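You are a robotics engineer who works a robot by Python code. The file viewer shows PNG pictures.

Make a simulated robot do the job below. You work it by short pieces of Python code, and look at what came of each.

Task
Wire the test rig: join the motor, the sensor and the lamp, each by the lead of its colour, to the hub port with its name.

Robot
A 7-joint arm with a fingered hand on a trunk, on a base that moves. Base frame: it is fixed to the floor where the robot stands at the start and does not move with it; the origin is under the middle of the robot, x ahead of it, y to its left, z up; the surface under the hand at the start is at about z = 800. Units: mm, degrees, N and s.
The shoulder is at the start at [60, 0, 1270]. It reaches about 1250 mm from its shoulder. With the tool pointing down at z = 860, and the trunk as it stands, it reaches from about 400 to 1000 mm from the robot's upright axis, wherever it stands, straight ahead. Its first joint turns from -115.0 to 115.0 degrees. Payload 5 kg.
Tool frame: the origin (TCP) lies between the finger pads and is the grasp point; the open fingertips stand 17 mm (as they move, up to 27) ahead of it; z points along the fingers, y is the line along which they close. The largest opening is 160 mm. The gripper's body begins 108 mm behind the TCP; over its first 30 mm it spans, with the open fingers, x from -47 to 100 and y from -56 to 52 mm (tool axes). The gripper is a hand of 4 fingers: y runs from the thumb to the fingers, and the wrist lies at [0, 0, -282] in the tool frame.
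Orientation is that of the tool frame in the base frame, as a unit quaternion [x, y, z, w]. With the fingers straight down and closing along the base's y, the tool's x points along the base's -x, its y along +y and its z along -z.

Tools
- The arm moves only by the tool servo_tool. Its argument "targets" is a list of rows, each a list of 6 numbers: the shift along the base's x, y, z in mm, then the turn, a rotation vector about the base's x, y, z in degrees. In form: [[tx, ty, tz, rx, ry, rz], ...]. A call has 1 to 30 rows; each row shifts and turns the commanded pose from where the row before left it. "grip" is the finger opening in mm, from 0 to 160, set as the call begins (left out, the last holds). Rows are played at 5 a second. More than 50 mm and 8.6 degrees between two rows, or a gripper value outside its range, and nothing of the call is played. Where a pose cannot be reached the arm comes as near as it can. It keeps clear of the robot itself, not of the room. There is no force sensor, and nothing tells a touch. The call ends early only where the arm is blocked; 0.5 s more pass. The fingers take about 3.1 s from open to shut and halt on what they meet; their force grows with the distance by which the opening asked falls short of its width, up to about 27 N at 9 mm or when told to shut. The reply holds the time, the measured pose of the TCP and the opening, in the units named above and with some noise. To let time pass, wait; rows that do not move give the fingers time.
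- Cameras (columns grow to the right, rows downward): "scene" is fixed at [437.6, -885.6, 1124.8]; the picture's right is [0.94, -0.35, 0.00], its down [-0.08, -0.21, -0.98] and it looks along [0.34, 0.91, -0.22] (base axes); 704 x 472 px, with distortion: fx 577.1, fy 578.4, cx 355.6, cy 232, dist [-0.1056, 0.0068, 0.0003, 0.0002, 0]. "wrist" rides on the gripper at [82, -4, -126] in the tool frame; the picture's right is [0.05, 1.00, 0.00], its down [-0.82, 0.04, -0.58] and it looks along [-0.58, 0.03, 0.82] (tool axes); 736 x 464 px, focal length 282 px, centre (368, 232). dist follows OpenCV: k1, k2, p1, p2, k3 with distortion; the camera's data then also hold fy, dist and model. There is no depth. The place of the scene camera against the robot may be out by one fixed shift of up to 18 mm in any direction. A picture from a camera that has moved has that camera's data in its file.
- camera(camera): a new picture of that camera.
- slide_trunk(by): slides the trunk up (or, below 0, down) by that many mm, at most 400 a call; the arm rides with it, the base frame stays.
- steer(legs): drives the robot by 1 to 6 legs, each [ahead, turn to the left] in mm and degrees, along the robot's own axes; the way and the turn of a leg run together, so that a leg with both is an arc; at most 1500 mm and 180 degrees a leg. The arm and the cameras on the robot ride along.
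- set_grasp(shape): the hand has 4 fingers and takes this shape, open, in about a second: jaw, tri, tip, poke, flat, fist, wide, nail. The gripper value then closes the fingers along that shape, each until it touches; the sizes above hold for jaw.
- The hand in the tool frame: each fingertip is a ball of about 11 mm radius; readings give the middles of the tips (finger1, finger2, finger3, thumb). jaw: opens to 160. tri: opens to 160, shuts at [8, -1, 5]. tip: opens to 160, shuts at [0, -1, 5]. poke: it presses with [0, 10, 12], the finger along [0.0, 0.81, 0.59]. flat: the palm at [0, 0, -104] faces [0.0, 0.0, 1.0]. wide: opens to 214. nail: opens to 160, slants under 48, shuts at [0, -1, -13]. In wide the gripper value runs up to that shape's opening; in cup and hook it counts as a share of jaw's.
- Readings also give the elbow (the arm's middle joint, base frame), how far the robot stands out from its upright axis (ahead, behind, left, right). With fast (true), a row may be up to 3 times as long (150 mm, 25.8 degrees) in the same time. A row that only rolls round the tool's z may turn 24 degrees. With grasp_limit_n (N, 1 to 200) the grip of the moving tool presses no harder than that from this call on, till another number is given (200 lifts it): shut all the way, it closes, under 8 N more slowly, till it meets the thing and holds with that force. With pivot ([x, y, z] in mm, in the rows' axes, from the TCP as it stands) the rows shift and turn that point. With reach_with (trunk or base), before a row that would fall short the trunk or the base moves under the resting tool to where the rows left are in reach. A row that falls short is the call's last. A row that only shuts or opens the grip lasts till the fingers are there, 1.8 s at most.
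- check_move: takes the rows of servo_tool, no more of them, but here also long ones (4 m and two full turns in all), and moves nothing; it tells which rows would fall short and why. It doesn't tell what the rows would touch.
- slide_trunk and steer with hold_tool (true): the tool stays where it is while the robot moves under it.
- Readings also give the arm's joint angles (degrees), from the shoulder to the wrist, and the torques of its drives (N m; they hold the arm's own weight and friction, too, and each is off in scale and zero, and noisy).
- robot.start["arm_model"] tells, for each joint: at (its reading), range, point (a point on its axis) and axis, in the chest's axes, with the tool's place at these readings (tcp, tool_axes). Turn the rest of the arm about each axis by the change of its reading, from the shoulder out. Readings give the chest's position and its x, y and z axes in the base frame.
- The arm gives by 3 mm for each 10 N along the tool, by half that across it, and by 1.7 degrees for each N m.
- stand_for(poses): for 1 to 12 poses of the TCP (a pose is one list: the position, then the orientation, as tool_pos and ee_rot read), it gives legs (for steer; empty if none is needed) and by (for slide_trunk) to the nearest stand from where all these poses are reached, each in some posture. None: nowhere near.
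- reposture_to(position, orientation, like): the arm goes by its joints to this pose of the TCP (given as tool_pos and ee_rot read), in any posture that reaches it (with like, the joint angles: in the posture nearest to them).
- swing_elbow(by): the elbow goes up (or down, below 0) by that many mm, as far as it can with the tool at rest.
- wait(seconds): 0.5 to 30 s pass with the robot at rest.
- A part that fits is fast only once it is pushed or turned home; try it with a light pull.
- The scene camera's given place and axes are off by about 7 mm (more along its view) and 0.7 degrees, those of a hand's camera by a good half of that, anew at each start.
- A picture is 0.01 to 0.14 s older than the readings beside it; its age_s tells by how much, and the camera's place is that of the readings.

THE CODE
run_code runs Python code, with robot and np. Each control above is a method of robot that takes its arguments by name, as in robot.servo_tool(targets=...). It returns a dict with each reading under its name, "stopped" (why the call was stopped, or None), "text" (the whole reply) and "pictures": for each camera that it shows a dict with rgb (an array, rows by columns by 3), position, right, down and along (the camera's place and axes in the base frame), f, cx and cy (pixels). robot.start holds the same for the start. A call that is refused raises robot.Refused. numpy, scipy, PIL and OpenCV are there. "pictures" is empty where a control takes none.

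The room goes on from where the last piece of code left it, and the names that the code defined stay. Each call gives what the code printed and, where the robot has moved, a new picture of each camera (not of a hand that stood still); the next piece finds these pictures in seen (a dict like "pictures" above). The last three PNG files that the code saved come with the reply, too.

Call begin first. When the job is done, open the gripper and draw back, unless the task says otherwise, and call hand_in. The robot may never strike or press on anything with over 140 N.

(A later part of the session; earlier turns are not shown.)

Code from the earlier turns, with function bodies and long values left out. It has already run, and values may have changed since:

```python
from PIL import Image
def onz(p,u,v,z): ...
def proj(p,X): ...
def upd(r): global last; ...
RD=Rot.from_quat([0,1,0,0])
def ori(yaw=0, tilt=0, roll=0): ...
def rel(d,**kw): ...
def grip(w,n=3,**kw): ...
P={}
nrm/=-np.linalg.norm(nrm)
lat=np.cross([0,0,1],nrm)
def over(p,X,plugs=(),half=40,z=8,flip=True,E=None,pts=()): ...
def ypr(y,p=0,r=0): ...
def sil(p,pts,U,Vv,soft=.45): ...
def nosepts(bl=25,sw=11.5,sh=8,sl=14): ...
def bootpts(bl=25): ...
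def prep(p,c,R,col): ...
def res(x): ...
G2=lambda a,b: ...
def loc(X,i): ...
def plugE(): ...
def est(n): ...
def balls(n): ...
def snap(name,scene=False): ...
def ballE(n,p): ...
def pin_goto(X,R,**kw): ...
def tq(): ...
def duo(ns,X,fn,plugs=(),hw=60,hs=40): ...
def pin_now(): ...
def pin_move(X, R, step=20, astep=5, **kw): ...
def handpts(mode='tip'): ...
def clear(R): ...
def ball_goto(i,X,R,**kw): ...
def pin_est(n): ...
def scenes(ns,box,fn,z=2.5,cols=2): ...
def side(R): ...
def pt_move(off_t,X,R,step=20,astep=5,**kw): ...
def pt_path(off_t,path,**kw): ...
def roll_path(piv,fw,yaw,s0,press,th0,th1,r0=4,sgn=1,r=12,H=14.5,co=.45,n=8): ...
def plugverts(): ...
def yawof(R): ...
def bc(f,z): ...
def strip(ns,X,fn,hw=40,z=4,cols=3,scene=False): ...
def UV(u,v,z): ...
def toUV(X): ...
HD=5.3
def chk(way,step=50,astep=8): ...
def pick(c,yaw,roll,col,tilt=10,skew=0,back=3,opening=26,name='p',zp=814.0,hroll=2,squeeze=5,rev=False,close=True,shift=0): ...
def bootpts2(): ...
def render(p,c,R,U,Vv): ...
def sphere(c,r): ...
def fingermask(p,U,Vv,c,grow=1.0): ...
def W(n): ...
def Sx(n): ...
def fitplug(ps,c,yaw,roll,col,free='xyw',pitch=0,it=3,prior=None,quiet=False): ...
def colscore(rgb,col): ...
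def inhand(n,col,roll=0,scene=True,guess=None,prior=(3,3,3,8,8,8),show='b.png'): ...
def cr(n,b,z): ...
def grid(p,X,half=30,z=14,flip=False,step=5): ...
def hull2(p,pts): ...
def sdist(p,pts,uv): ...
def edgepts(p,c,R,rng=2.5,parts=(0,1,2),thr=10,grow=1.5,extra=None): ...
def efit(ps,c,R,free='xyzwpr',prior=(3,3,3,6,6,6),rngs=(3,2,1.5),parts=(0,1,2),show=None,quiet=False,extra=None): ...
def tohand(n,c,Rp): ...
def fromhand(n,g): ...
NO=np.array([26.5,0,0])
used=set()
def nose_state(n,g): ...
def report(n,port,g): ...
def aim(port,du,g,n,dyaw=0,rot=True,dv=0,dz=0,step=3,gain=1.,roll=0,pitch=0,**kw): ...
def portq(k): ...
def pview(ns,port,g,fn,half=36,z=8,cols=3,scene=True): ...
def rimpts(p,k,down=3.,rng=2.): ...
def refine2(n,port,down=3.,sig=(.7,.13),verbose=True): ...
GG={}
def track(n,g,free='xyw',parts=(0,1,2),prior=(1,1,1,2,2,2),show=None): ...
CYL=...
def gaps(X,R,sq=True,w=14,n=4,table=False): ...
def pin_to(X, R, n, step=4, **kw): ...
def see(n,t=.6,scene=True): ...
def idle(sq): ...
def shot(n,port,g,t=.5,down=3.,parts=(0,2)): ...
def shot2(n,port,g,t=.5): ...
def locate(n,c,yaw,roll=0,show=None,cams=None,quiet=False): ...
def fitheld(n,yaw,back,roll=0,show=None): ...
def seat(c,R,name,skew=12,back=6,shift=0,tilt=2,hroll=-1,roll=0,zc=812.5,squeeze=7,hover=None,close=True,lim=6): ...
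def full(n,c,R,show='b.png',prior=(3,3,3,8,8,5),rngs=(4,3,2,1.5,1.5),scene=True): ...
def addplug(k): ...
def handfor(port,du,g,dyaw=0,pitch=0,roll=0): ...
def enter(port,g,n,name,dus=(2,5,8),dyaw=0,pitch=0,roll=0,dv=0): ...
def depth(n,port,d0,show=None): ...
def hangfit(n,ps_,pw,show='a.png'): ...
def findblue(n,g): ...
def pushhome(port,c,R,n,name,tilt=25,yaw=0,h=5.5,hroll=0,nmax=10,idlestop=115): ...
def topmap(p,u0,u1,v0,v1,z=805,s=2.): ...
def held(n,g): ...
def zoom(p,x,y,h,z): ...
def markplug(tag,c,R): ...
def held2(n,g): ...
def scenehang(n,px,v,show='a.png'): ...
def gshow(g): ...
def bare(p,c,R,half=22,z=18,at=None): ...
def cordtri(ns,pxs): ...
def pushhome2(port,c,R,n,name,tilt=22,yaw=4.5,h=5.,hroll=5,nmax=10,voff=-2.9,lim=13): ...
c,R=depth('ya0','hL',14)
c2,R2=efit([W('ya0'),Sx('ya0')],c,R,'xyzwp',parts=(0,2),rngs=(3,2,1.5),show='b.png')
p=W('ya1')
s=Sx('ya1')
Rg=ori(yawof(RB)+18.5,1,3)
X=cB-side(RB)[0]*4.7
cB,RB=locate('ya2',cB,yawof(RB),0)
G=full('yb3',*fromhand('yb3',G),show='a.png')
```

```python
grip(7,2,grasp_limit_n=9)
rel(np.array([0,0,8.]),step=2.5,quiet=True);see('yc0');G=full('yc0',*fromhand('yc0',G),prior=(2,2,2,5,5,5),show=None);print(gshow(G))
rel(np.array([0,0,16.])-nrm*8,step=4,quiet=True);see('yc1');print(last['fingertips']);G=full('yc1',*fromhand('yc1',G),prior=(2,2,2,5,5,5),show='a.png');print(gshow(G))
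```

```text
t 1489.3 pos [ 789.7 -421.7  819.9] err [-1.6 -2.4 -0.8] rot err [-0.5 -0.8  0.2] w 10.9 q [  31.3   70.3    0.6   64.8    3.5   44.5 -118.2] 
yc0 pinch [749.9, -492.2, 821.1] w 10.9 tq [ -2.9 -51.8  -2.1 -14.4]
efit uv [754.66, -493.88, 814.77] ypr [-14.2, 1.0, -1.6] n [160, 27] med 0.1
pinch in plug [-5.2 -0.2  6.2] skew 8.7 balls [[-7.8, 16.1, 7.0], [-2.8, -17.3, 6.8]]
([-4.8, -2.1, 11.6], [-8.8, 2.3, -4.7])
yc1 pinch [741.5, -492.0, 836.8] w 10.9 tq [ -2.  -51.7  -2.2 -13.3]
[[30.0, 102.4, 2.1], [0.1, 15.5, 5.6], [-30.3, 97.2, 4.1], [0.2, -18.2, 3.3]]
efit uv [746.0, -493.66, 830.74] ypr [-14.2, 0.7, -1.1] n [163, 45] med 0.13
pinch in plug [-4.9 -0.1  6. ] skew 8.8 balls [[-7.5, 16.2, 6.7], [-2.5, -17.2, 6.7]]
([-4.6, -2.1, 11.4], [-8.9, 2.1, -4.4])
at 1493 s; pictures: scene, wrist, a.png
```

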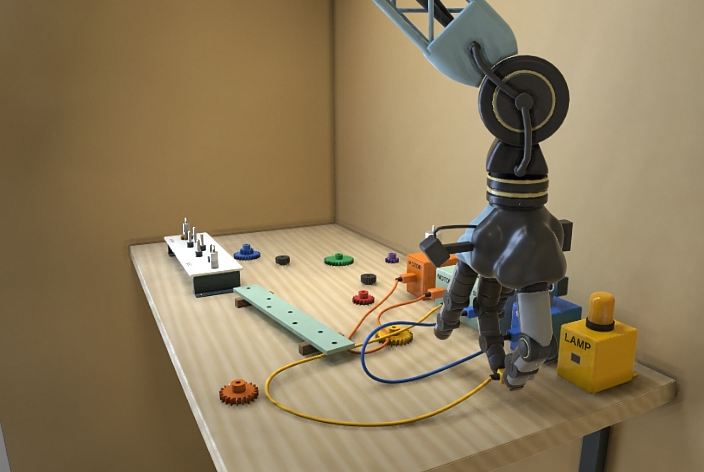

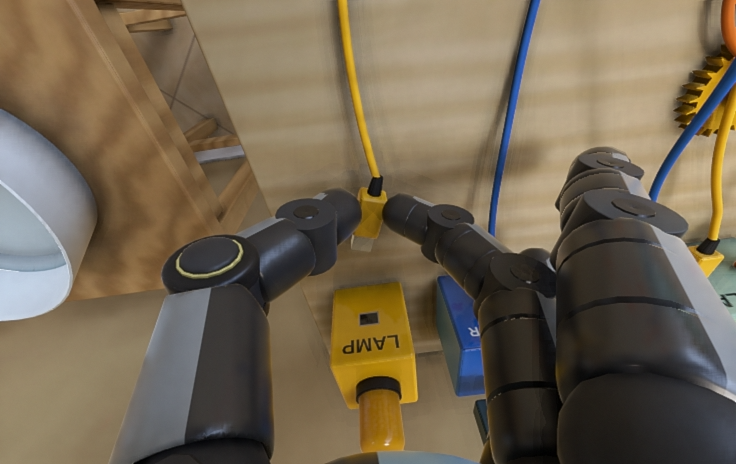

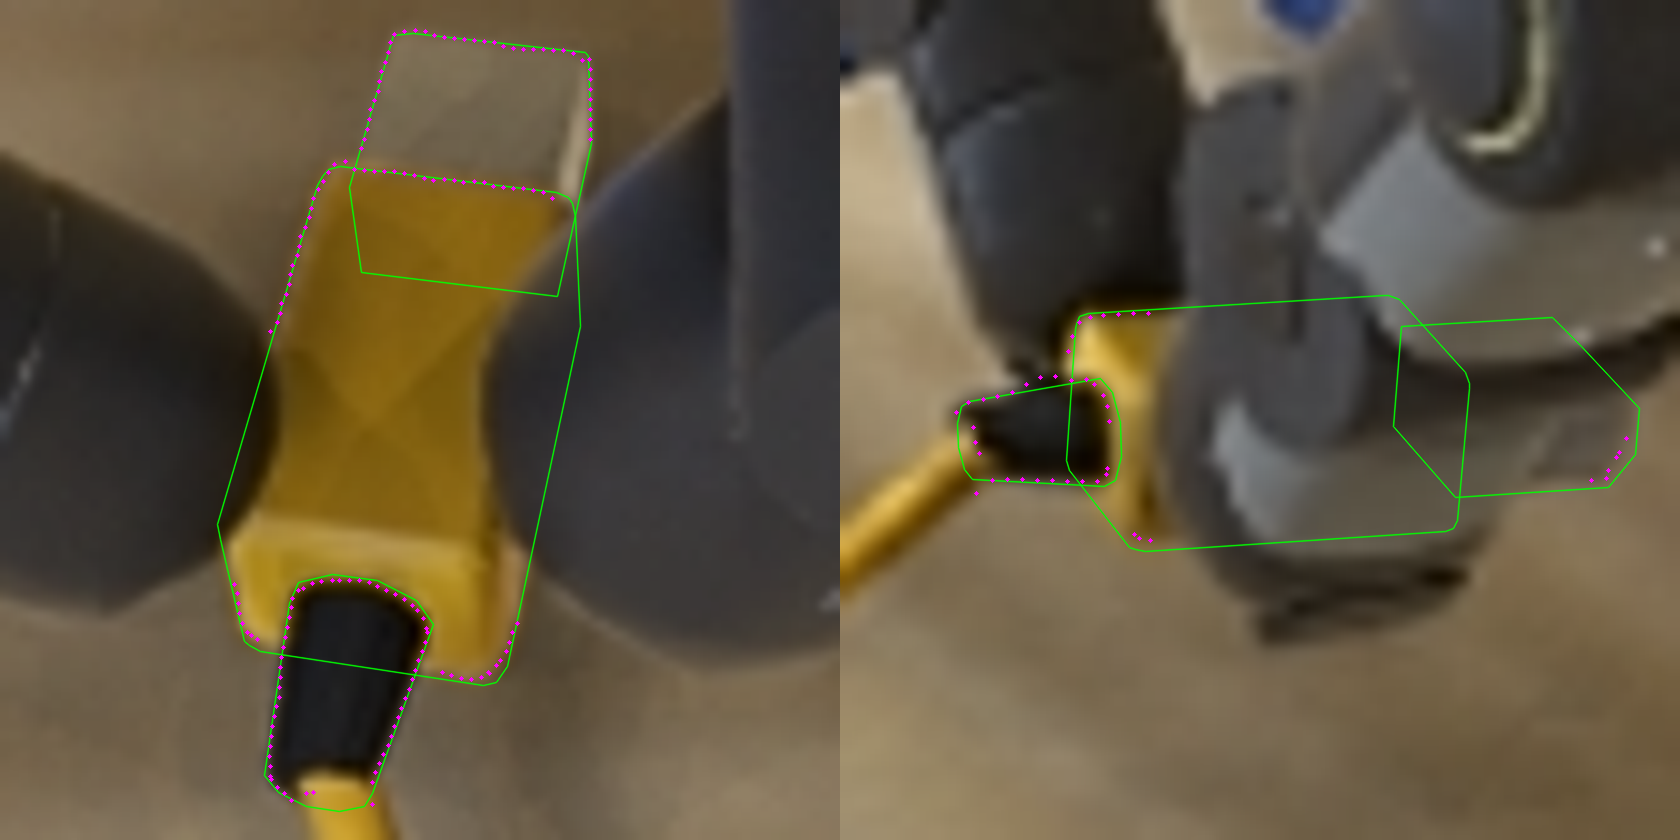

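```python
for r0 in (-10,-4,2):
    c,R=efit([W('yc1')],*fromhand('yc1',(G[0],RD.inv()*ypr(-8.9,2.1,r0))),'xywr',prior=(2,2,2,5,5,15),rngs=(3,2,1.5,1.5),quiet=True);print(gshow(tohand('yc1',c,R)))
for dyaw in (0,2,4):
  for pitch in (0,-2):
    for roll in (0,2):
        X,R=handfor('L',8.5,G,dyaw,pitch,roll)
        print(dyaw,pitch,roll,np.round(toUV(X),1),gaps(X,R,True,14,n=4))
```

```text
([-4.6, -2.1, 11.4], [-8.9, 2.1, -4.1])
([-4.6, -2.1, 11.4], [-8.9, 2.1, -4.0])
([-4.6, -2.1, 11.4], [-8.9, 2.1, -3.7])
0 0 0 [ 809.3 -505.6  843.1] [(-1.6, 'iF', 'Sbox'), (0.8, 'iFm', 'Sbox'), (0.9, 'iFd', 'Sbox'), (2.8, 'iF', 'plugS')]
0 0 2 [ 809.3 -505.8  843.1] [(-1.6, 'iF', 'Sbox'), (0.8, 'iFm', 'Sbox'), (3.6, 'iFd', 'Sbox'), (5.0, 'thD', 'Lbox')]
0 -2 0 [ 809.1 -505.6  842. ] [(-1.0, 'iF', 'Sbox'), (1.4, 'iFd', 'Sbox'), (1.6, 'iFm', 'Sbox'), (2.3, 'iF', 'plugS')]
0 -2 2 [ 809.1 -505.8  842. ] [(-0.9, 'iF', 'Sbox'), (1.8, 'iFm', 'Sbox'), (3.9, 'iFd', 'Sbox'), (4.9, 'iF', 'plugS')]
2 0 0 [ 809.3 -506.7  843.1] [(1.9, 'iF', 'Sbox'), (2.4, 'iF', 'plugS'), (3.1, 'iFd', 'Sbox'), (3.8, 'thD', 'Lbox')]
2 0 2 [ 809.3 -506.9  843.1] [(1.9, 'iF', 'Sbox'), (4.3, 'thD', 'Lbox'), (4.7, 'iFm', 'Sbox'), (5.1, 'iF', 'plugS')]
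2 -2 0 [ 809.1 -506.7  842. ] [(1.9, 'iF', 'plugS'), (2.5, 'iF', 'Sbox'), (3.8, 'iFd', 'Sbox'), (4.7, 'thD', 'Lbox')]
2 -2 2 [ 809.1 -506.9  842. ] [(2.6, 'iF', 'Sbox'), (4.6, 'iF', 'plugS'), (5.1, 'thD', 'Lbox'), (5.7, 'iFm', 'Sbox')]
4 0 0 [ 809.3 -507.8  843.1] [(2.0, 'iF', 'plugS'), (3.2, 'thD', 'Lbox'), (5.4, 'iF', 'Sbox'), (5.7, 'iFd', 'Sbox')]
4 0 2 [ 809.4 -508.   843.1] [(3.7, 'thD', 'Lbox'), (4.8, 'iF', 'plugS'), (5.3, 'iF', 'Sbox'), (6.3, 'th', 'Lbox')]
4 -2 0 [ 809.2 -507.8  842. ] [(1.4, 'iF', 'plugS'), (4.0, 'thD', 'Lbox'), (5.9, 'iF', 'Sbox'), (6.5, 'th', 'Lbox')]
4 -2 2 [ 809.2 -508.   842. ] [(4.2, 'iF', 'plugS'), (4.5, 'thD', 'Lbox'), (6.0, 'iF', 'Sbox'), (6.4, 'th', 'Lbox')]
at 1493 s; pictures: none, as the robot has not moved
```

```python
G=(G[0],RD.inv()*ypr(-8.9,2.0,-4.0));kw=dict(dyaw=2,pitch=-1,roll=.8)
X,R=handfor('L',-22,G,**kw)
rel(np.array([0,0,26.]),step=6,quiet=True)
pin_move(np.r_[X[:2],866],R,step=5,astep=2.5);see('yc2');G=held('yc2',G)
X,R=handfor('L',-20,G,**kw);print(gaps(X,R,True,14,n=3))
pin_to(X,R,'yc2',step=5);shot('yc3','L',G)
aim('L',-11,G,'yc3',**kw);shot('yc4','L',G)
for n in ('yc3','yc4'):
    c0,R0=fromhand(n,GG[n]);c,R=efit([Sx(n)],c0,R0,'z',prior=(3,3,3,3,3,3),rngs=(3,2,1.5),quiet=True,parts=(2,));print(n,'scene boot dz',round(c[2]-c0[2],2))
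pview(['yc3','yc4'],'L',G,'a.png',z=8)
Image.fromarray(bare(Sx('yc4'),c0,R0,22,18,c0-nrm*8)).save('b.png')
```

```text
t 1497.4 pos [ 822.9 -433.2  868.7] err [ 1.2 -1.  -2.5] rot err [ 0.  -0.7 -0.1] w 10.9 q [  34.6   70.6    6.6   57.2   -0.3   52.4 -138.3] 
yc2 pinch [779.2, -505.0, 865.0] w 10.9 tq [ -2.5 -54.1  -1.1 -15.1]
yc2 slip [-0.1 -0.   0. ] rot [-0. -0. -0.] w 10.9
[(7.3, 'iF', 'bootS'), (9.9, 'iF', 'plugS'), (21.8, 'iFm', 'bootS')]
t 1499.3 pos [ 824.6 -433.8  846.3] err [ 1.2 -0.  -2.5] rot err [ 0.  -0.7 -0.1] w 10.9 q [  34.5   72.8    6.7   55.5   -0.5   51.9 -138.4] 
yc3 nose-port [-18.24, -1.46, 0.05] ypr [1.8, -1.7, 0.6]
     slip [0.01, -0.41] -1.6 tq [ -1.8 -53.5  -0.8 -13.3] w 10.9
t 1500.9 pos [ 831.  -433.1  846. ] err [ 0.4 -1.4 -3.1] rot err [ 0.3 -0.4  0.3] w 10.9 q [  34.    74.2    6.6   52.4   -0.7   54.7 -138.3] 
yc4 nose-port [-12.37, -0.36, 0.1] ypr [2.4, -0.8, 1.3]
     slip [-0.09, -0.44] -1.7 tq [ -2.5 -54.1  -0.4 -14.2] w 10.9
yc3 scene boot dz -0.36
yc4 scene boot dz -0.5
at 1502 s; pictures: scene, wrist, a.png, b.png
```

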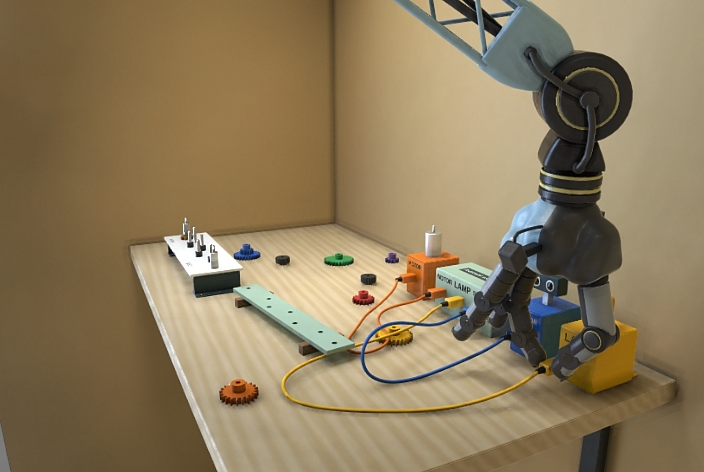

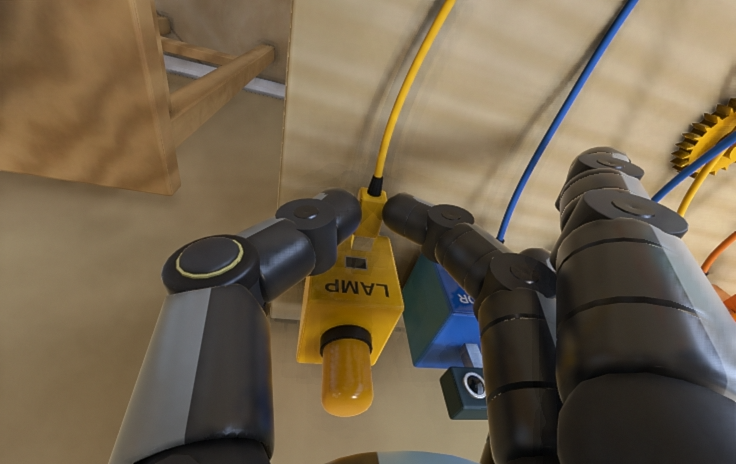

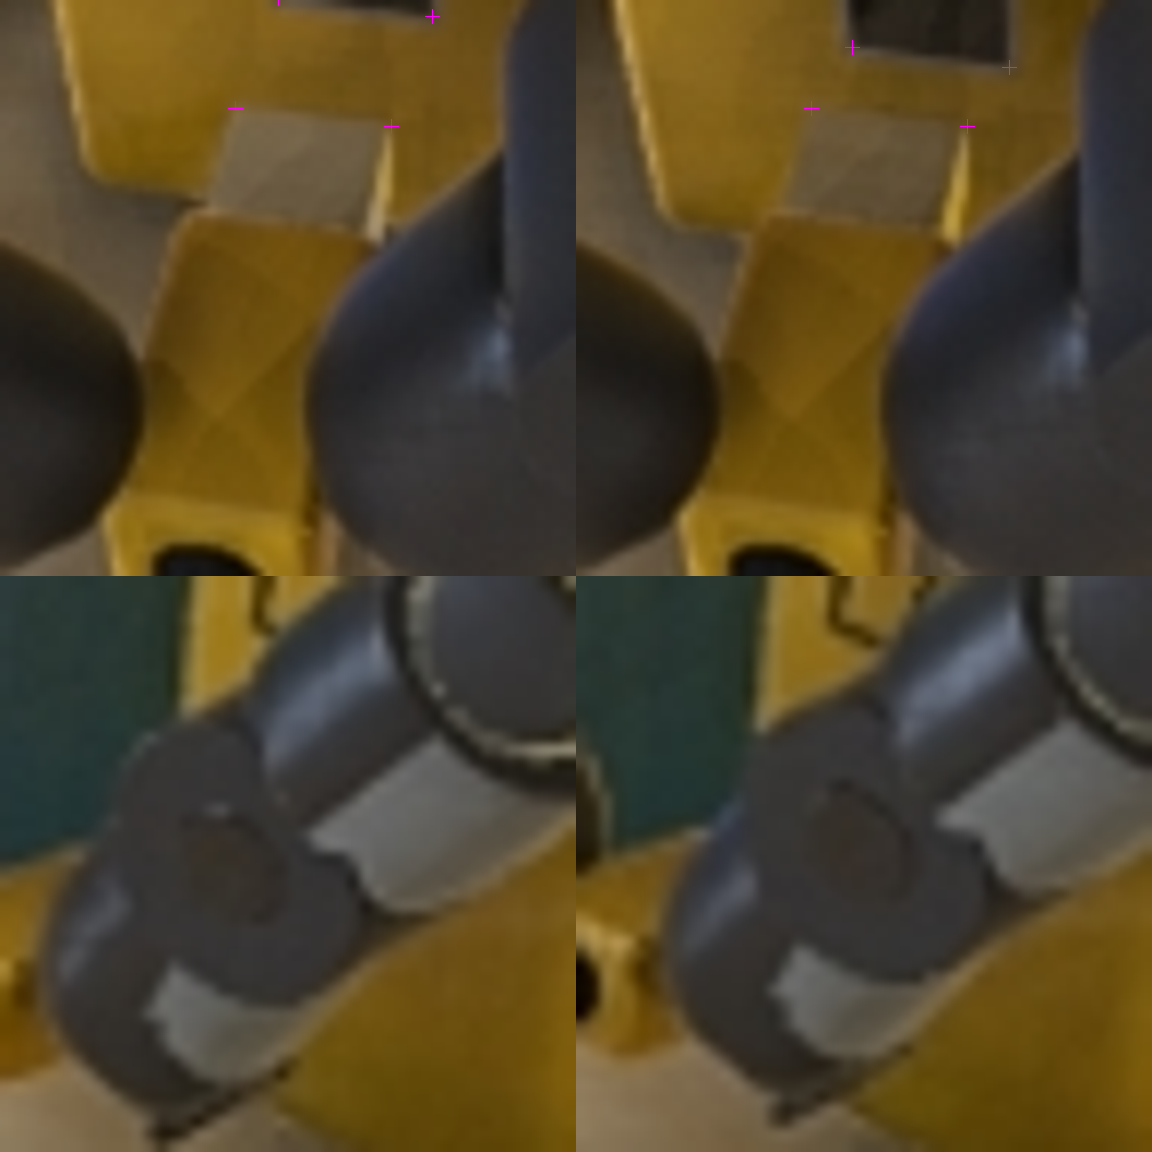

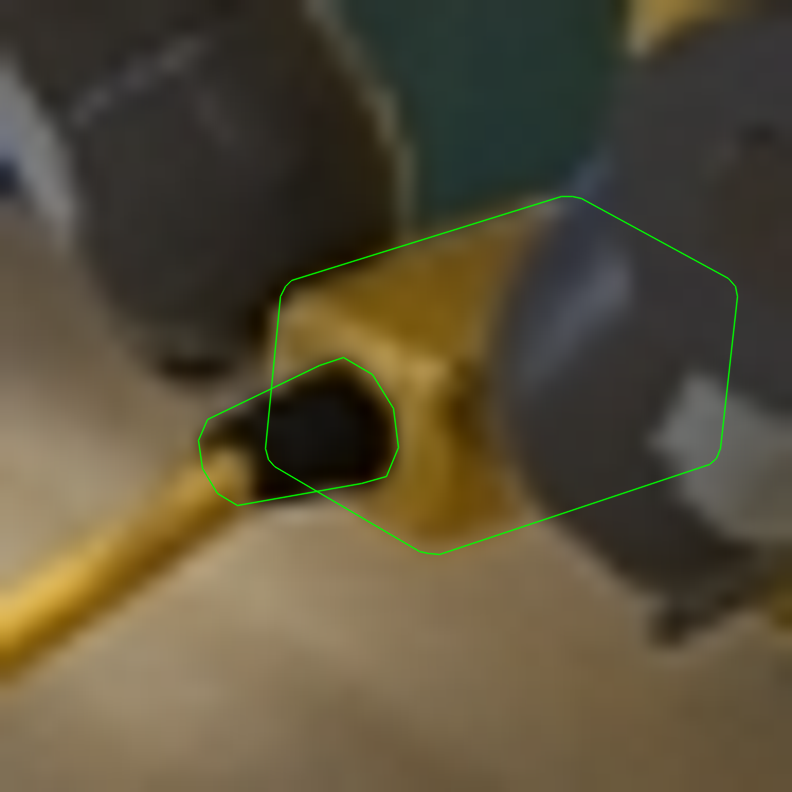

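```python
aim('L',-5,G,'yc4',gain=.8,dz=.4,dv=.1,**kw);shot('yc5','L',G,parts=(1,2))
aim('L',-2,G,'yc5',rot=False,gain=.7,dz=.4,dv=.1,**kw);e,s,a=shot('yc6','L',G,down=2,parts=(1,2))
for n in ('yc5','yc6'):
    c0,R0=fromhand(n,G);c,R=efit([Sx(n)],c0,R0,'z',prior=(3,3,3,3,3,3),rngs=(3,2,1.5),quiet=True,parts=(2,));print(n,'scene boot dz',round(c[2]-c0[2],2))
pview(['yc5','yc6'],'L',G,'a.png',z=10,scene=False)
```

```text
t 1502.6 pos [ 838.2 -431.3  846.9] err [ 0.3 -0.9 -2.4] rot err [ 0.1 -0.6  0.2] w 10.9 q [  33.4   74.7    6.4   51.3   -0.8   54.6 -137.3] 
yc5 nose-port [-3.69, -0.76, -0.65] ypr [1.9, -1.1, 0.5]
     slip [-0.11, 0.03] -0.0 tq [ -1.8 -54.4  -0.8 -15.1] w 10.9
t 1503.7 pos [ 840.1 -430.7  846.3] err [ 0.6 -1.1 -3.7] rot err [ 0.1 -0.6  0.2] w 10.9 q [  33.3   74.6    6.4   51.4   -0.8   54.5 -137.2] 
yc6 nose-port [-2.87, 0.93, 0.11] ypr [1.8, -1.2, 0.5]
     slip [-0.13, -0.0] -0.1 tq [ -1.9 -54.8  -1.1 -15.4] w 10.9
yc5 scene boot dz -0.04
yc6 scene boot dz 0.07
at 1504 s; pictures: scene, wrist, a.png
```

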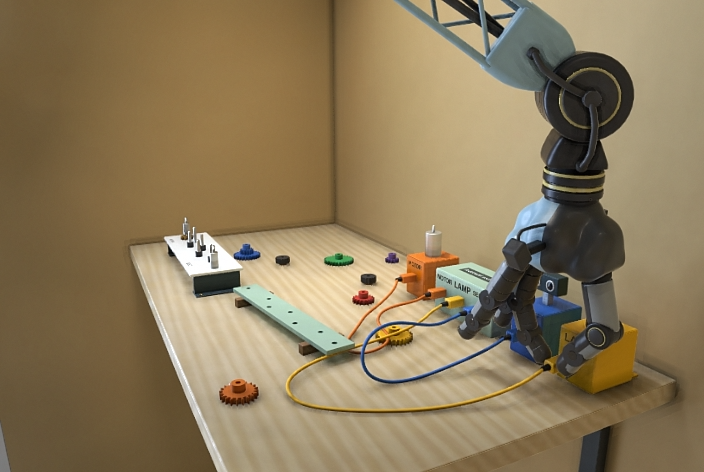

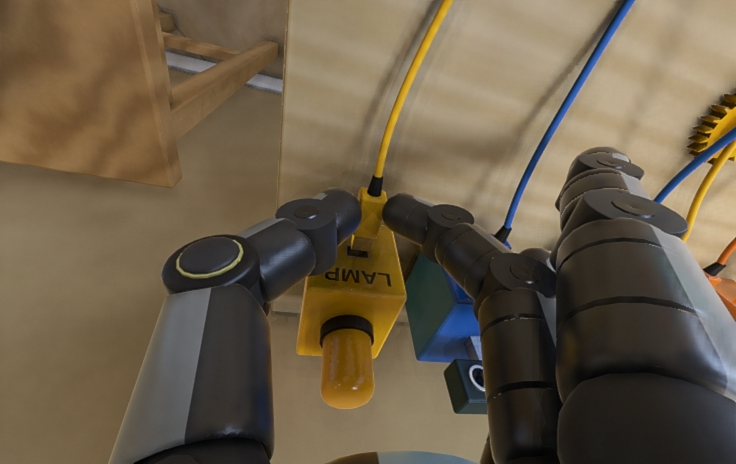

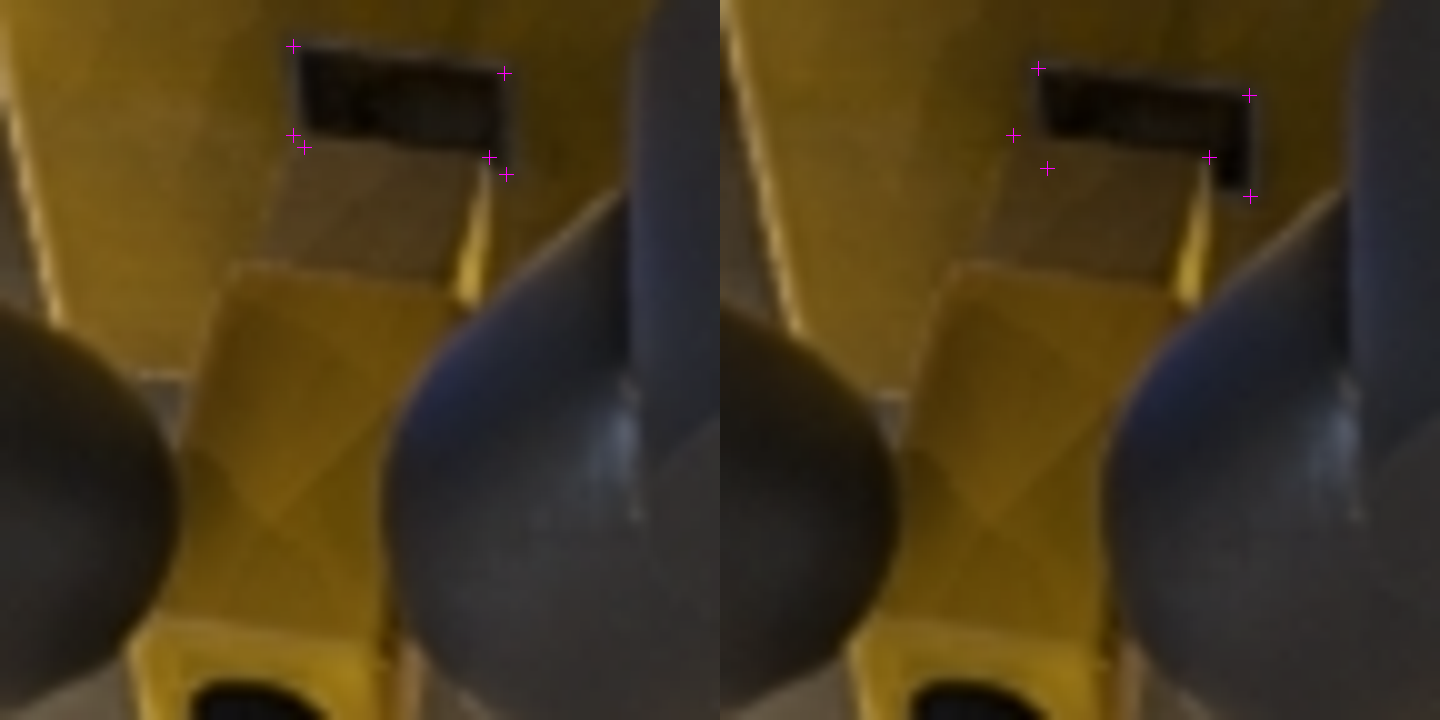

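```python
ns=[]
for i in range(4):
    du=max(0,min(1.5,-1.0-e[0]))
    rel(nrm*du+lat*np.clip(-e[1]*.6,-.7,.7)+np.array([0,0,np.clip((.3-e[2])*.4,-.4,.4)]),step=1.5,quiet=True);n='yd%d'%i;e,s,a=shot(n,'L',G,down=1,parts=(1,2));ns.append(n)
    if abs(e[1])<.4 and e[0]>-2: break
pview(ns[-2:],'L',G,'b.png',z=10,scene=False)
```

```text
yd0 nose-port [-1.99, -0.14, 0.87] ypr [1.9, -1.0, 0.5]
     slip [-0.11, 0.01] -0.1 tq [ -2.3 -54.   -1.4 -15.4] w 10.9
at 1505 s; pictures: scene, wrist, b.png
```

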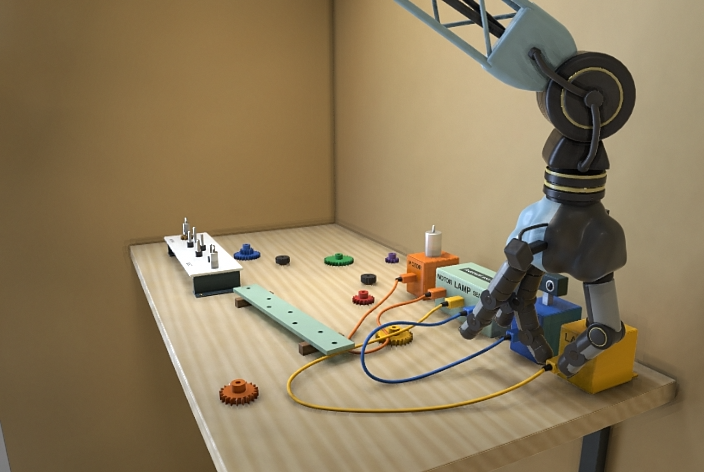

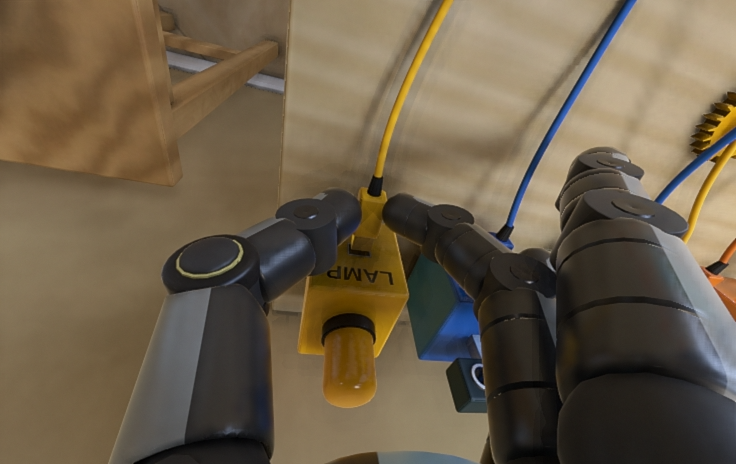

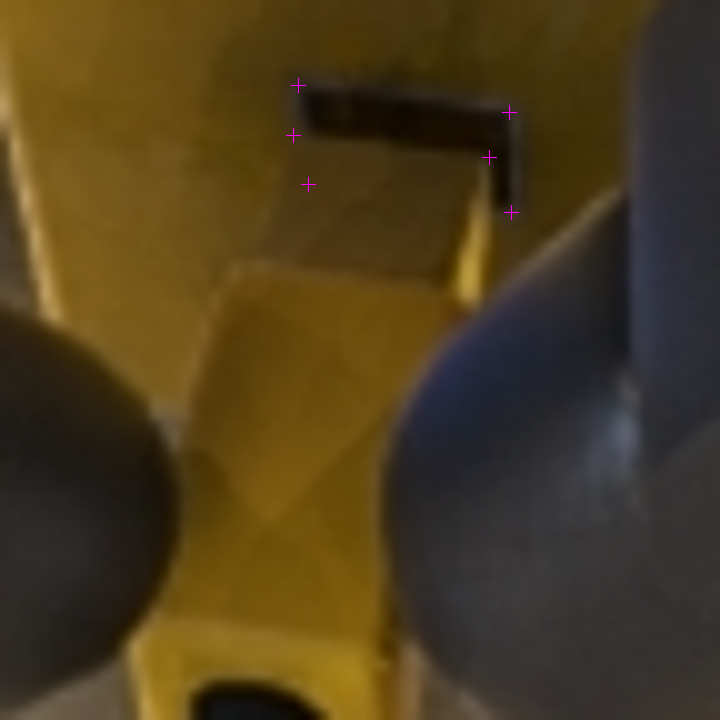

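```python
ns=[];t0=tq()[3]
for i in range(3):
    rel(nrm*(2.4 if i==0 else 2.1)+np.array([0,0,-.2 if i==0 else 0]),step=1.2,quiet=True);n='ye%d'%i;e,s,a=shot(n,'L',G,down=0,parts=(2,) if i else (1,2));ns.append(n);print(toUV(np.array(last['tool_pos'])))
    if s>1.2 or tq()[3]<t0-4.5: print('stop');break
pview(ns,'L',G,'a.png',z=8,scene=False)
```

```text
ye0 nose-port [0.43, 0.63, -0.02] ypr [1.8, -1.1, 0.5]
     slip [-0.1, 0.01] -0.0 tq [ -2.3 -54.9  -1.9 -15. ] w 10.9
[ 801.  -505.2  846. ]
ye1 nose-port [2.1, -0.76, -0.04] ypr [1.9, -1.0, 0.5]
     slip [-0.15, 0.08] 0.1 tq [ -3.  -54.7  -1.4 -16. ] w 10.8
[ 800.7 -506.3  846.1]
ye2 nose-port [3.31, -0.61, 0.59] ypr [1.9, -1.1, 0.5]
     slip [-0.26, 0.02] 0.0 tq [ -3.1 -54.6  -0.5 -16.2] w 10.8
[ 803.7 -506.3  847.5]
at 1509 s; pictures: scene, wrist, a.png
```

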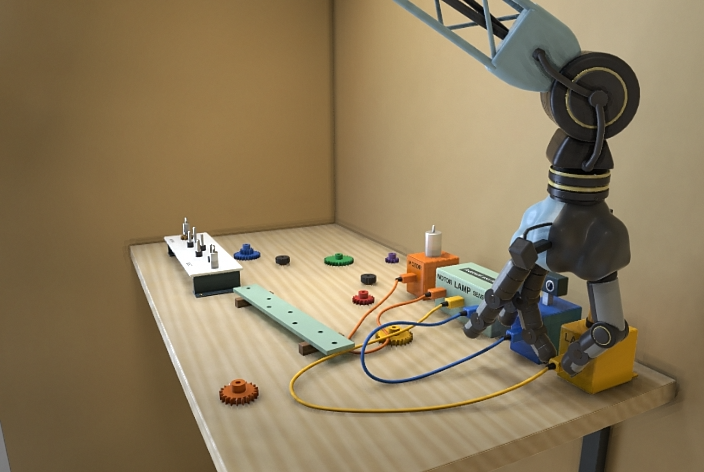

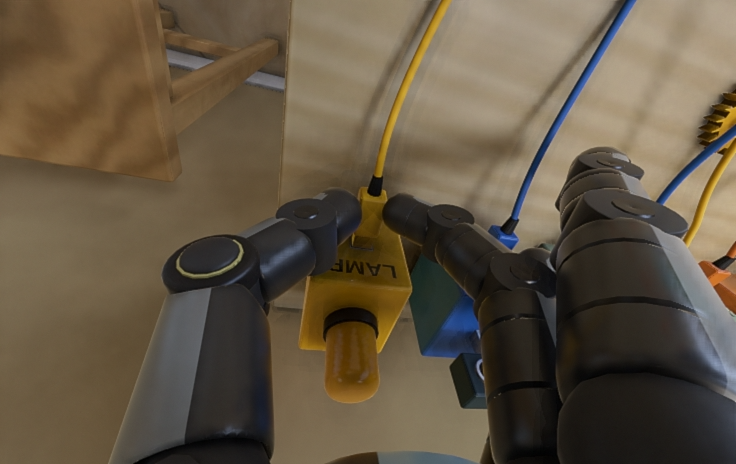

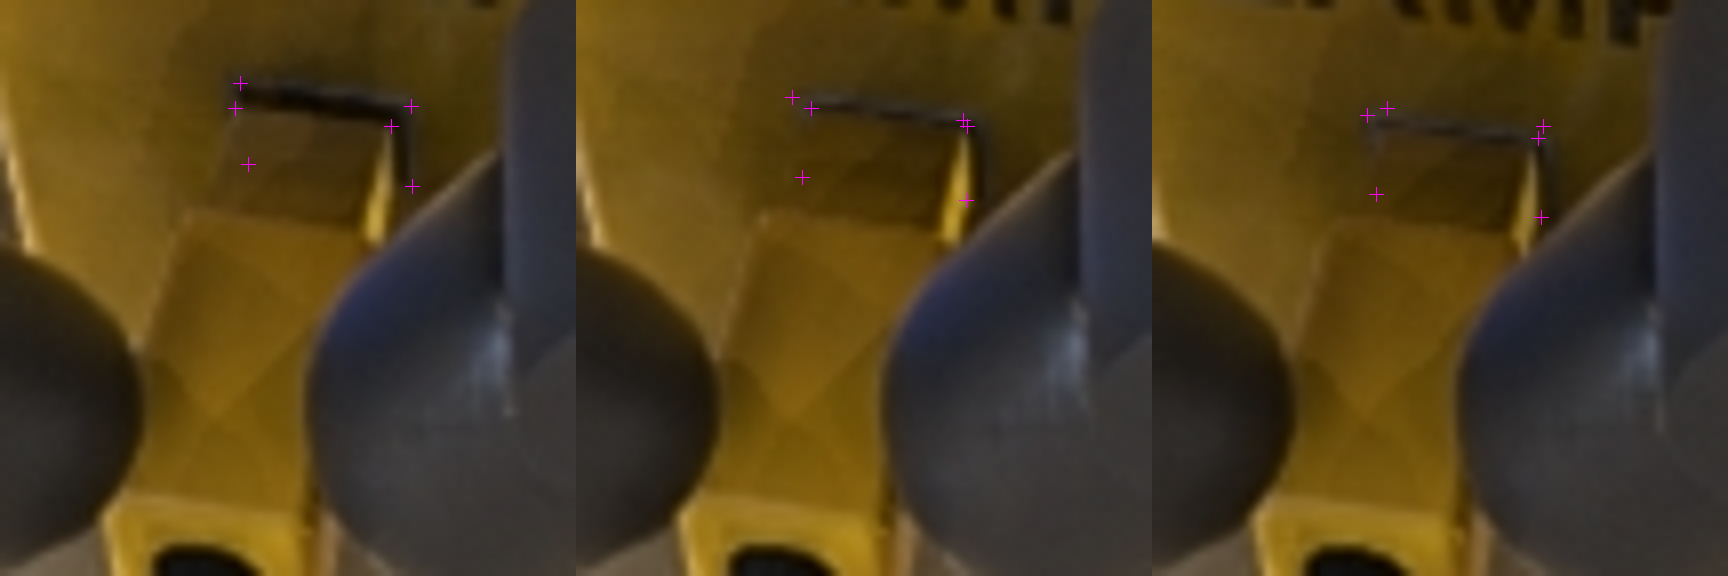

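```python
ns=[]
for i in range(3):
    rel(nrm*(2.2 if i<2 else 1.4)+np.array([0,0,-.15]),step=1.2,quiet=True);n='yf%d'%i;e,s,a=shot(n,'L',G,down=0,parts=(2,));ns.append(n);print(toUV(np.array(last['tool_pos'])),last['fingertips'][2])
    if s>1.5 or tq()[3]<t0-5: print('stop');break
pview(ns,'L',G,'b.png',z=8,scene=False)
```

```text
yf0 nose-port [5.87, -0.59, -0.22] ypr [1.9, -1.0, 0.5]
     slip [-0.58, 0.09] 0.4 tq [ -5.5 -54.5   0.3 -15.8] w 10.8
[ 804.2 -507.8  846.7] [-30.3, 97.2, 4.1]
yf1 nose-port [7.27, -0.92, 0.26] ypr [1.8, -1.0, 0.5]
     slip [-0.59, 0.03] -0.1 tq [ -6.3 -55.9   1.2 -16.3] w 10.8
[ 806.5 -506.7  848.5] [-30.3, 97.2, 4.1]
yf2 nose-port [7.59, -0.46, 1.02] ypr [1.7, -0.9, 0.4]
     slip [-0.83, 0.03] 0.4 tq [ -6.3 -55.2   1.2 -16. ] w 10.8
[ 807.  -507.3  846.8] [-30.3, 97.2, 4.1]
at 1512 s; pictures: scene, wrist, b.png
```

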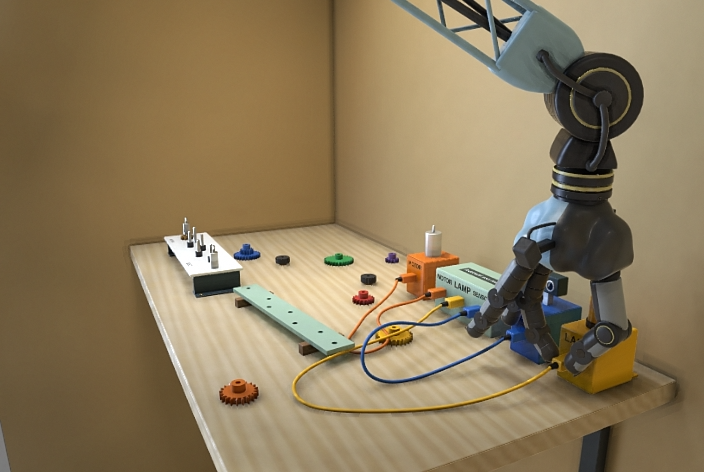

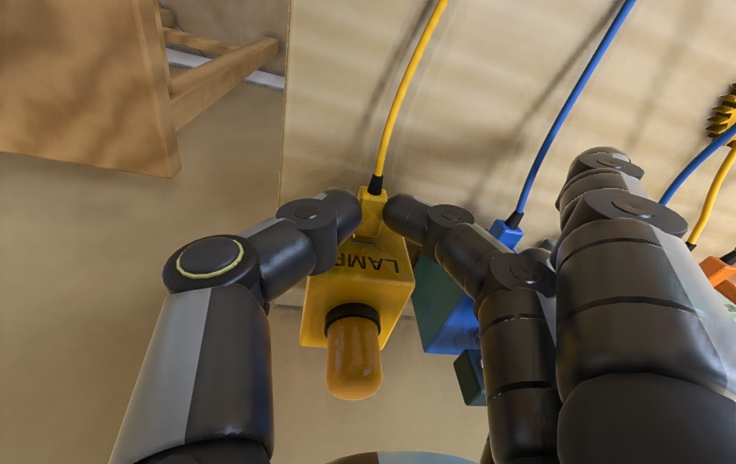

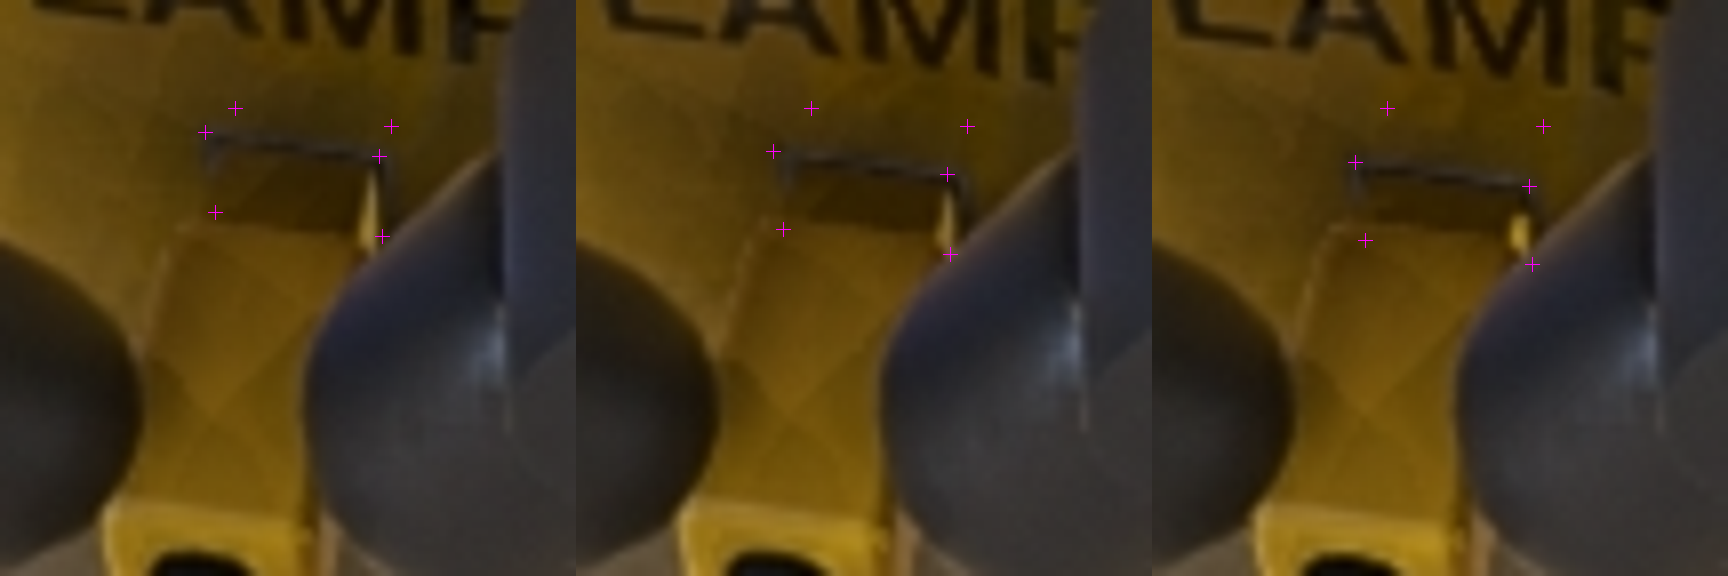

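```python
rel(-nrm*1.2,quiet=True)
grip(26,5,grasp_limit_n=200);used.add('L')
pin_move(pin_now()+[0,0,24]-nrm*12,None,step=6);grip(36,3)
pin_move(UV(778,-504,882),ori(HD+2,5,0),step=6);see('yg0');refine2('yg0','L',0)
c,R=efit([W('yg0'),Sx('yg0')],P['L']+nrm*(7.5-26.5),ypr(HD+1),'xyw',parts=(0,2),rngs=(4,3,2,1.5),show='b.png')
print(toUV(c+R.apply(NO))-toUV(P['L']),yawof(R)-HD)
v1=toUV(P['L'])[1]
for tl,hr,yw in ((25,0,0),(25,0,3),(22,5,4.5),(25,3,3)):
    Rg=ori(HD+yw,tl,hr);print(tl,hr,yw,gaps(UV(802,v1-2.3,842),Rg,True,5,n=3),gaps(UV(802,v1-2.3,842),Rg,False,5,n=1))
```

```text
t 1515.0 pos [ 851.5 -429.4  845.3] err [-0.7 -0.4 -4.1] rot err [ 0.1 -0.7  0.2] w 25.4 q [  32.7   76.3    6.4   47.8   -0.9   56.4 -136.7] 
t 1516.4 pos [ 840.1 -430.2  870.2] err [-0.1 -0.1 -3.2] rot err [-0.  -0.7  0.2] w 25.4 q [  33.5   72.6    6.6   52.5   -1.    55.3 -137. ] 
t 1517.6 pos [ 840.  -430.1  870. ] err [-0.2  0.  -3.4] rot err [ 0.2 -0.7  0.3] w 34.4 q [  33.4   72.7    6.6   52.4   -1.    55.4 -137. ] 
t 1518.9 pos [ 819.7 -430.2  884.8] err [-0.9 -1.1 -2.4] rot err [ 0.2 -0.6  0.3] w 34.4 q [  32.6   66.1    3.8   64.8   -0.1   44.7 -128.7] 
yg0 pinch [778.2, -503.6, 880.5] w 34.4 tq [ -2.9 -51.5  -1.  -14.2]
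yg0 [] 11 [-0.01, -0.0, -0.01, -0.0, 0.0, 0.0] rimres 0.12
efit uv [812.71, -505.74, 837.13] ypr [7.3, 0.0, 0.0] n [142, 76] med 0.3
[7.  0.7 0. ] 1.956387056760465
25 0 0 [(-6.1, 'iF', 'Sbox'), (-3.5, 'iFm', 'Sbox'), (-0.9, 'iR', 'bs195')] [(5.0, 'iF', 'Sbox')]
25 0 3 [(-3.7, 'iR', 'bs195'), (-0.9, 'iF', 'Sbox'), (2.3, 'iFm', 'Sbox')] [(10.7, 'iF', 'Sbox')]
22 5 4.5 [(0.8, 'iF', 'Sbox'), (2.8, 'iR', 'bs195'), (4.3, 'iFm', 'Sbox')] [(14.8, 'iF', 'Sbox')]
25 3 3 [(-1.0, 'iF', 'Sbox'), (-0.8, 'iR', 'bs195'), (2.3, 'iFm', 'Sbox')] [(12.1, 'iF', 'Sbox')]
at 1520 s; pictures: scene, wrist, b.png
```

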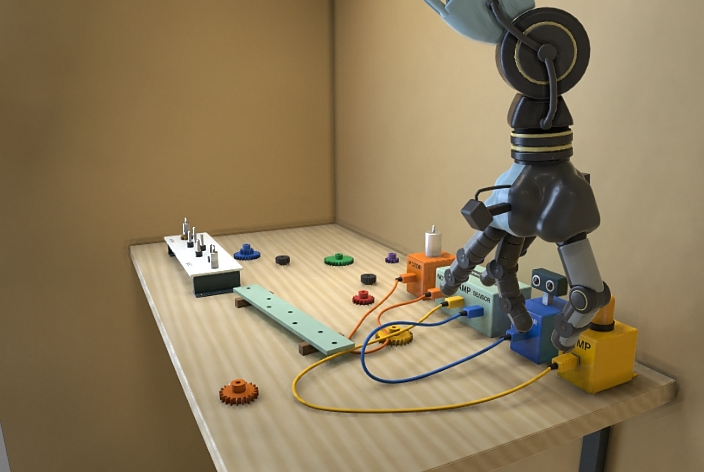

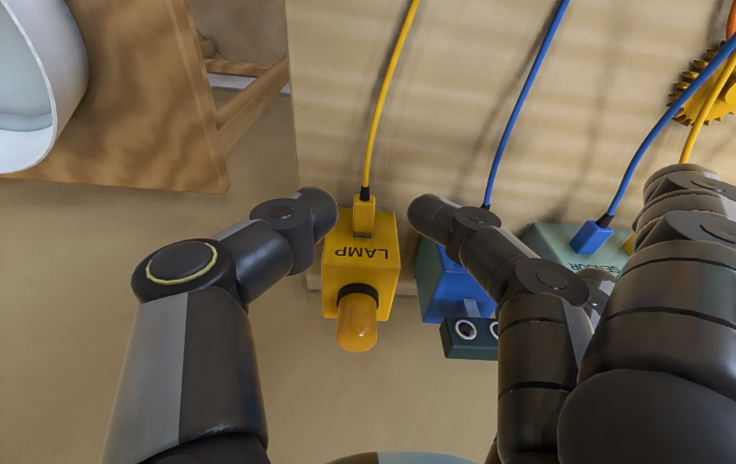

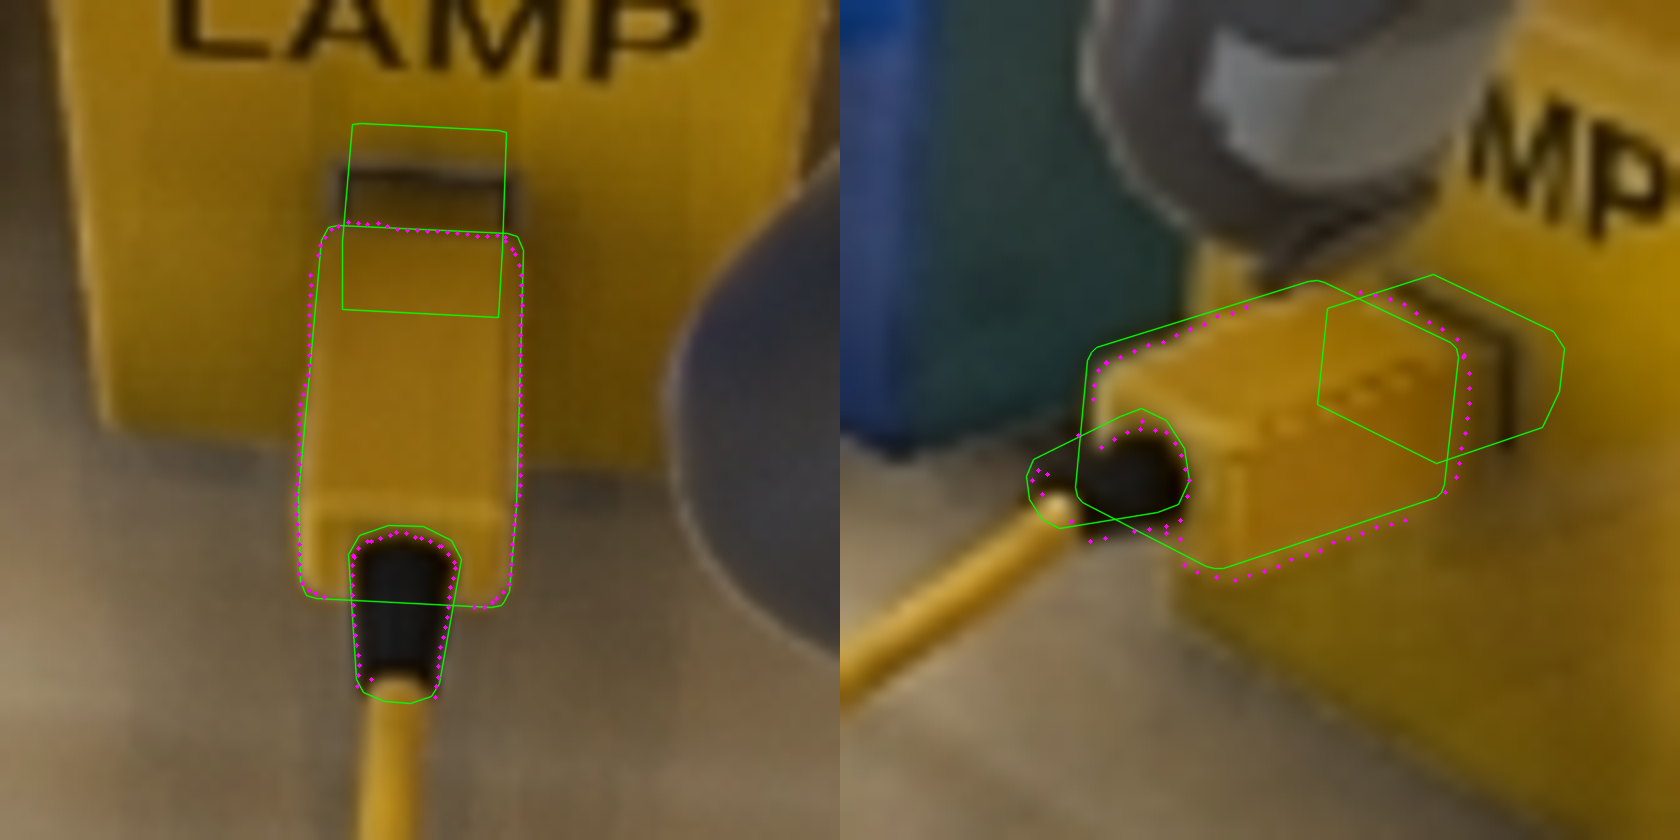

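```python
def pushhome3(port,c,R,n,name,tilt=22,yaw=4.5,h=5.,hroll=5,nmax=11,voff=-2.9,lim=12,give=8.):
    Rg=ori(HD+yaw,tilt,hroll);v1=toUV(P[port])[1]+voff;v0=toUV(c+R.apply([-16,0,0]))[1]+voff;u0=toUV(c)[0]-25
    pin_to(UV(u0,v0,858),Rg,n,step=6);see(name+'0')
    pin_to(UV(u0,v0,837+h-.3),Rg,name+'0',step=4);see(name+'1');n=name+'1';t0=tq()[3];ns=[n];off=toUV(pin_now()-pin_est(n))[0]
    for i in range(nmax):
        q=toUV(pin_est(n));f=np.clip((q[0]+2-(u0+3))/4.,0,1);v=v0+(v1-v0)*f
        rel(nrm*(3. if i==0 else 2.)+(lat*np.clip(v-q[1],-2.5,2.5)+np.array([0,0,np.clip(837+h-q[2],-2,2)]))*.45,step=1.8,quiet=True)
        n=name+'p%d'%i;see(n,.5);ns.append(n);q=toUV(pin_est(n));gv=toUV(pin_now()-pin_est(n))[0]-off;print('     give',round(gv,1))
        if q[0]>803.5 or tq()[3]<t0-lim or gv>give or (q[0]>800.5 and gv>6): break
    print(last['fingertips']);return ns
grip(5,8);see('yg1')
ns=pushhome3('L',c,R,'yg1','yh_')
A=[over(W(n),P['L']-nrm*15,(),36,5,True) for n in ns[-10:]]
while len(A)<10: A.append(A[-1]*0)
Image.fromarray(np.vstack([np.hstack(A[:5]),np.hstack(A[5:])])).save('a.png')
```

```text
t 1522.1 pos [ 819.9 -429.9  884.8] err [-0.7 -0.8 -2.4] rot err [ 0.  -0.6  0.4] w 5.3 q [  32.5   66.1    3.8   64.8   -0.1   44.7 -128.7] 
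yg1 pinch [778.2, -503.6, 880.5] w 5.3 tq [ -1.5 -51.   -1.3 -14.6]
t 1524.2 pos [ 828.8 -435.9  862.4] err [-0.4 -1.4 -2. ] rot err [-0.2 -0.6 -0. ] w 5.3 q [  45.5   67.7   17.8   71.2    7.4   30.9 -145.1] 
yh_0 pinch [789.3, -508.5, 858.6] w 5.3 tq [ -0.9 -49.1   2.8 -12.1]
t 1526.3 pos [ 827.  -435.   845.2] err [-0.7  0.3 -2.3] rot err [-0.1 -0.7  0. ] w 5.3 q [  45.7   69.2   18.    70.6    7.1   30.1 -145.5] 
yh_1 pinch [786.4, -508.8, 840.5] w 5.3 tq [ -1.9 -49.6   2.1 -13.4]
yh_p0 pinch [789.3, -509.6, 841.4] w 5.3 tq [ -1.9 -50.5   2.5 -12.7]
     give 0.1
yh_p1 pinch [791.6, -509.9, 841.7] w 5.2 tq [ -2.6 -51.4   3.1 -12. ]
     give -0.2
yh_p2 pinch [792.3, -508.8, 841.7] w 5.6 tq [ -4.9 -51.5   3.8 -13.1]
     give 1.1
yh_p3 pinch [794.4, -509.0, 841.6] w 5.5 tq [ -4.7 -52.5   5.2 -16. ]
     give 1.0
yh_p4 pinch [796.7, -509.7, 842.1] w 7.3 tq [ -5.9 -54.2   5.1 -16.1]
     give 0.7
yh_p5 pinch [796.3, -508.1, 842.3] w 7.5 tq [ -5.7 -54.    6.7 -17.1]
     give 3.1
yh_p6 pinch [800.0, -508.9, 842.1] w 6.1 tq [ -6.7 -53.5   6.1 -15.6]
     give 1.4
yh_p7 pinch [799.9, -508.8, 842.0] w 6.8 tq [ -8.  -53.1   6.2 -16.6]
     give 3.5
yh_p8 pinch [800.3, -508.5, 842.1] w 7.3 tq [ -9.6 -54.4   7.4 -17.7]
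     give 5.1
yh_p9 pinch [801.3, -508.6, 841.2] w 7.4 tq [-12.3 -55.9  10.7 -18.9]
     give 6.1
[[30.4, 95.0, 3.7], [0.1, 12.9, 4.1], [-30.0, 107.8, -0.8], [0.2, -12.8, 3.2]]
at 1540 s; pictures: scene, wrist, a.png
```

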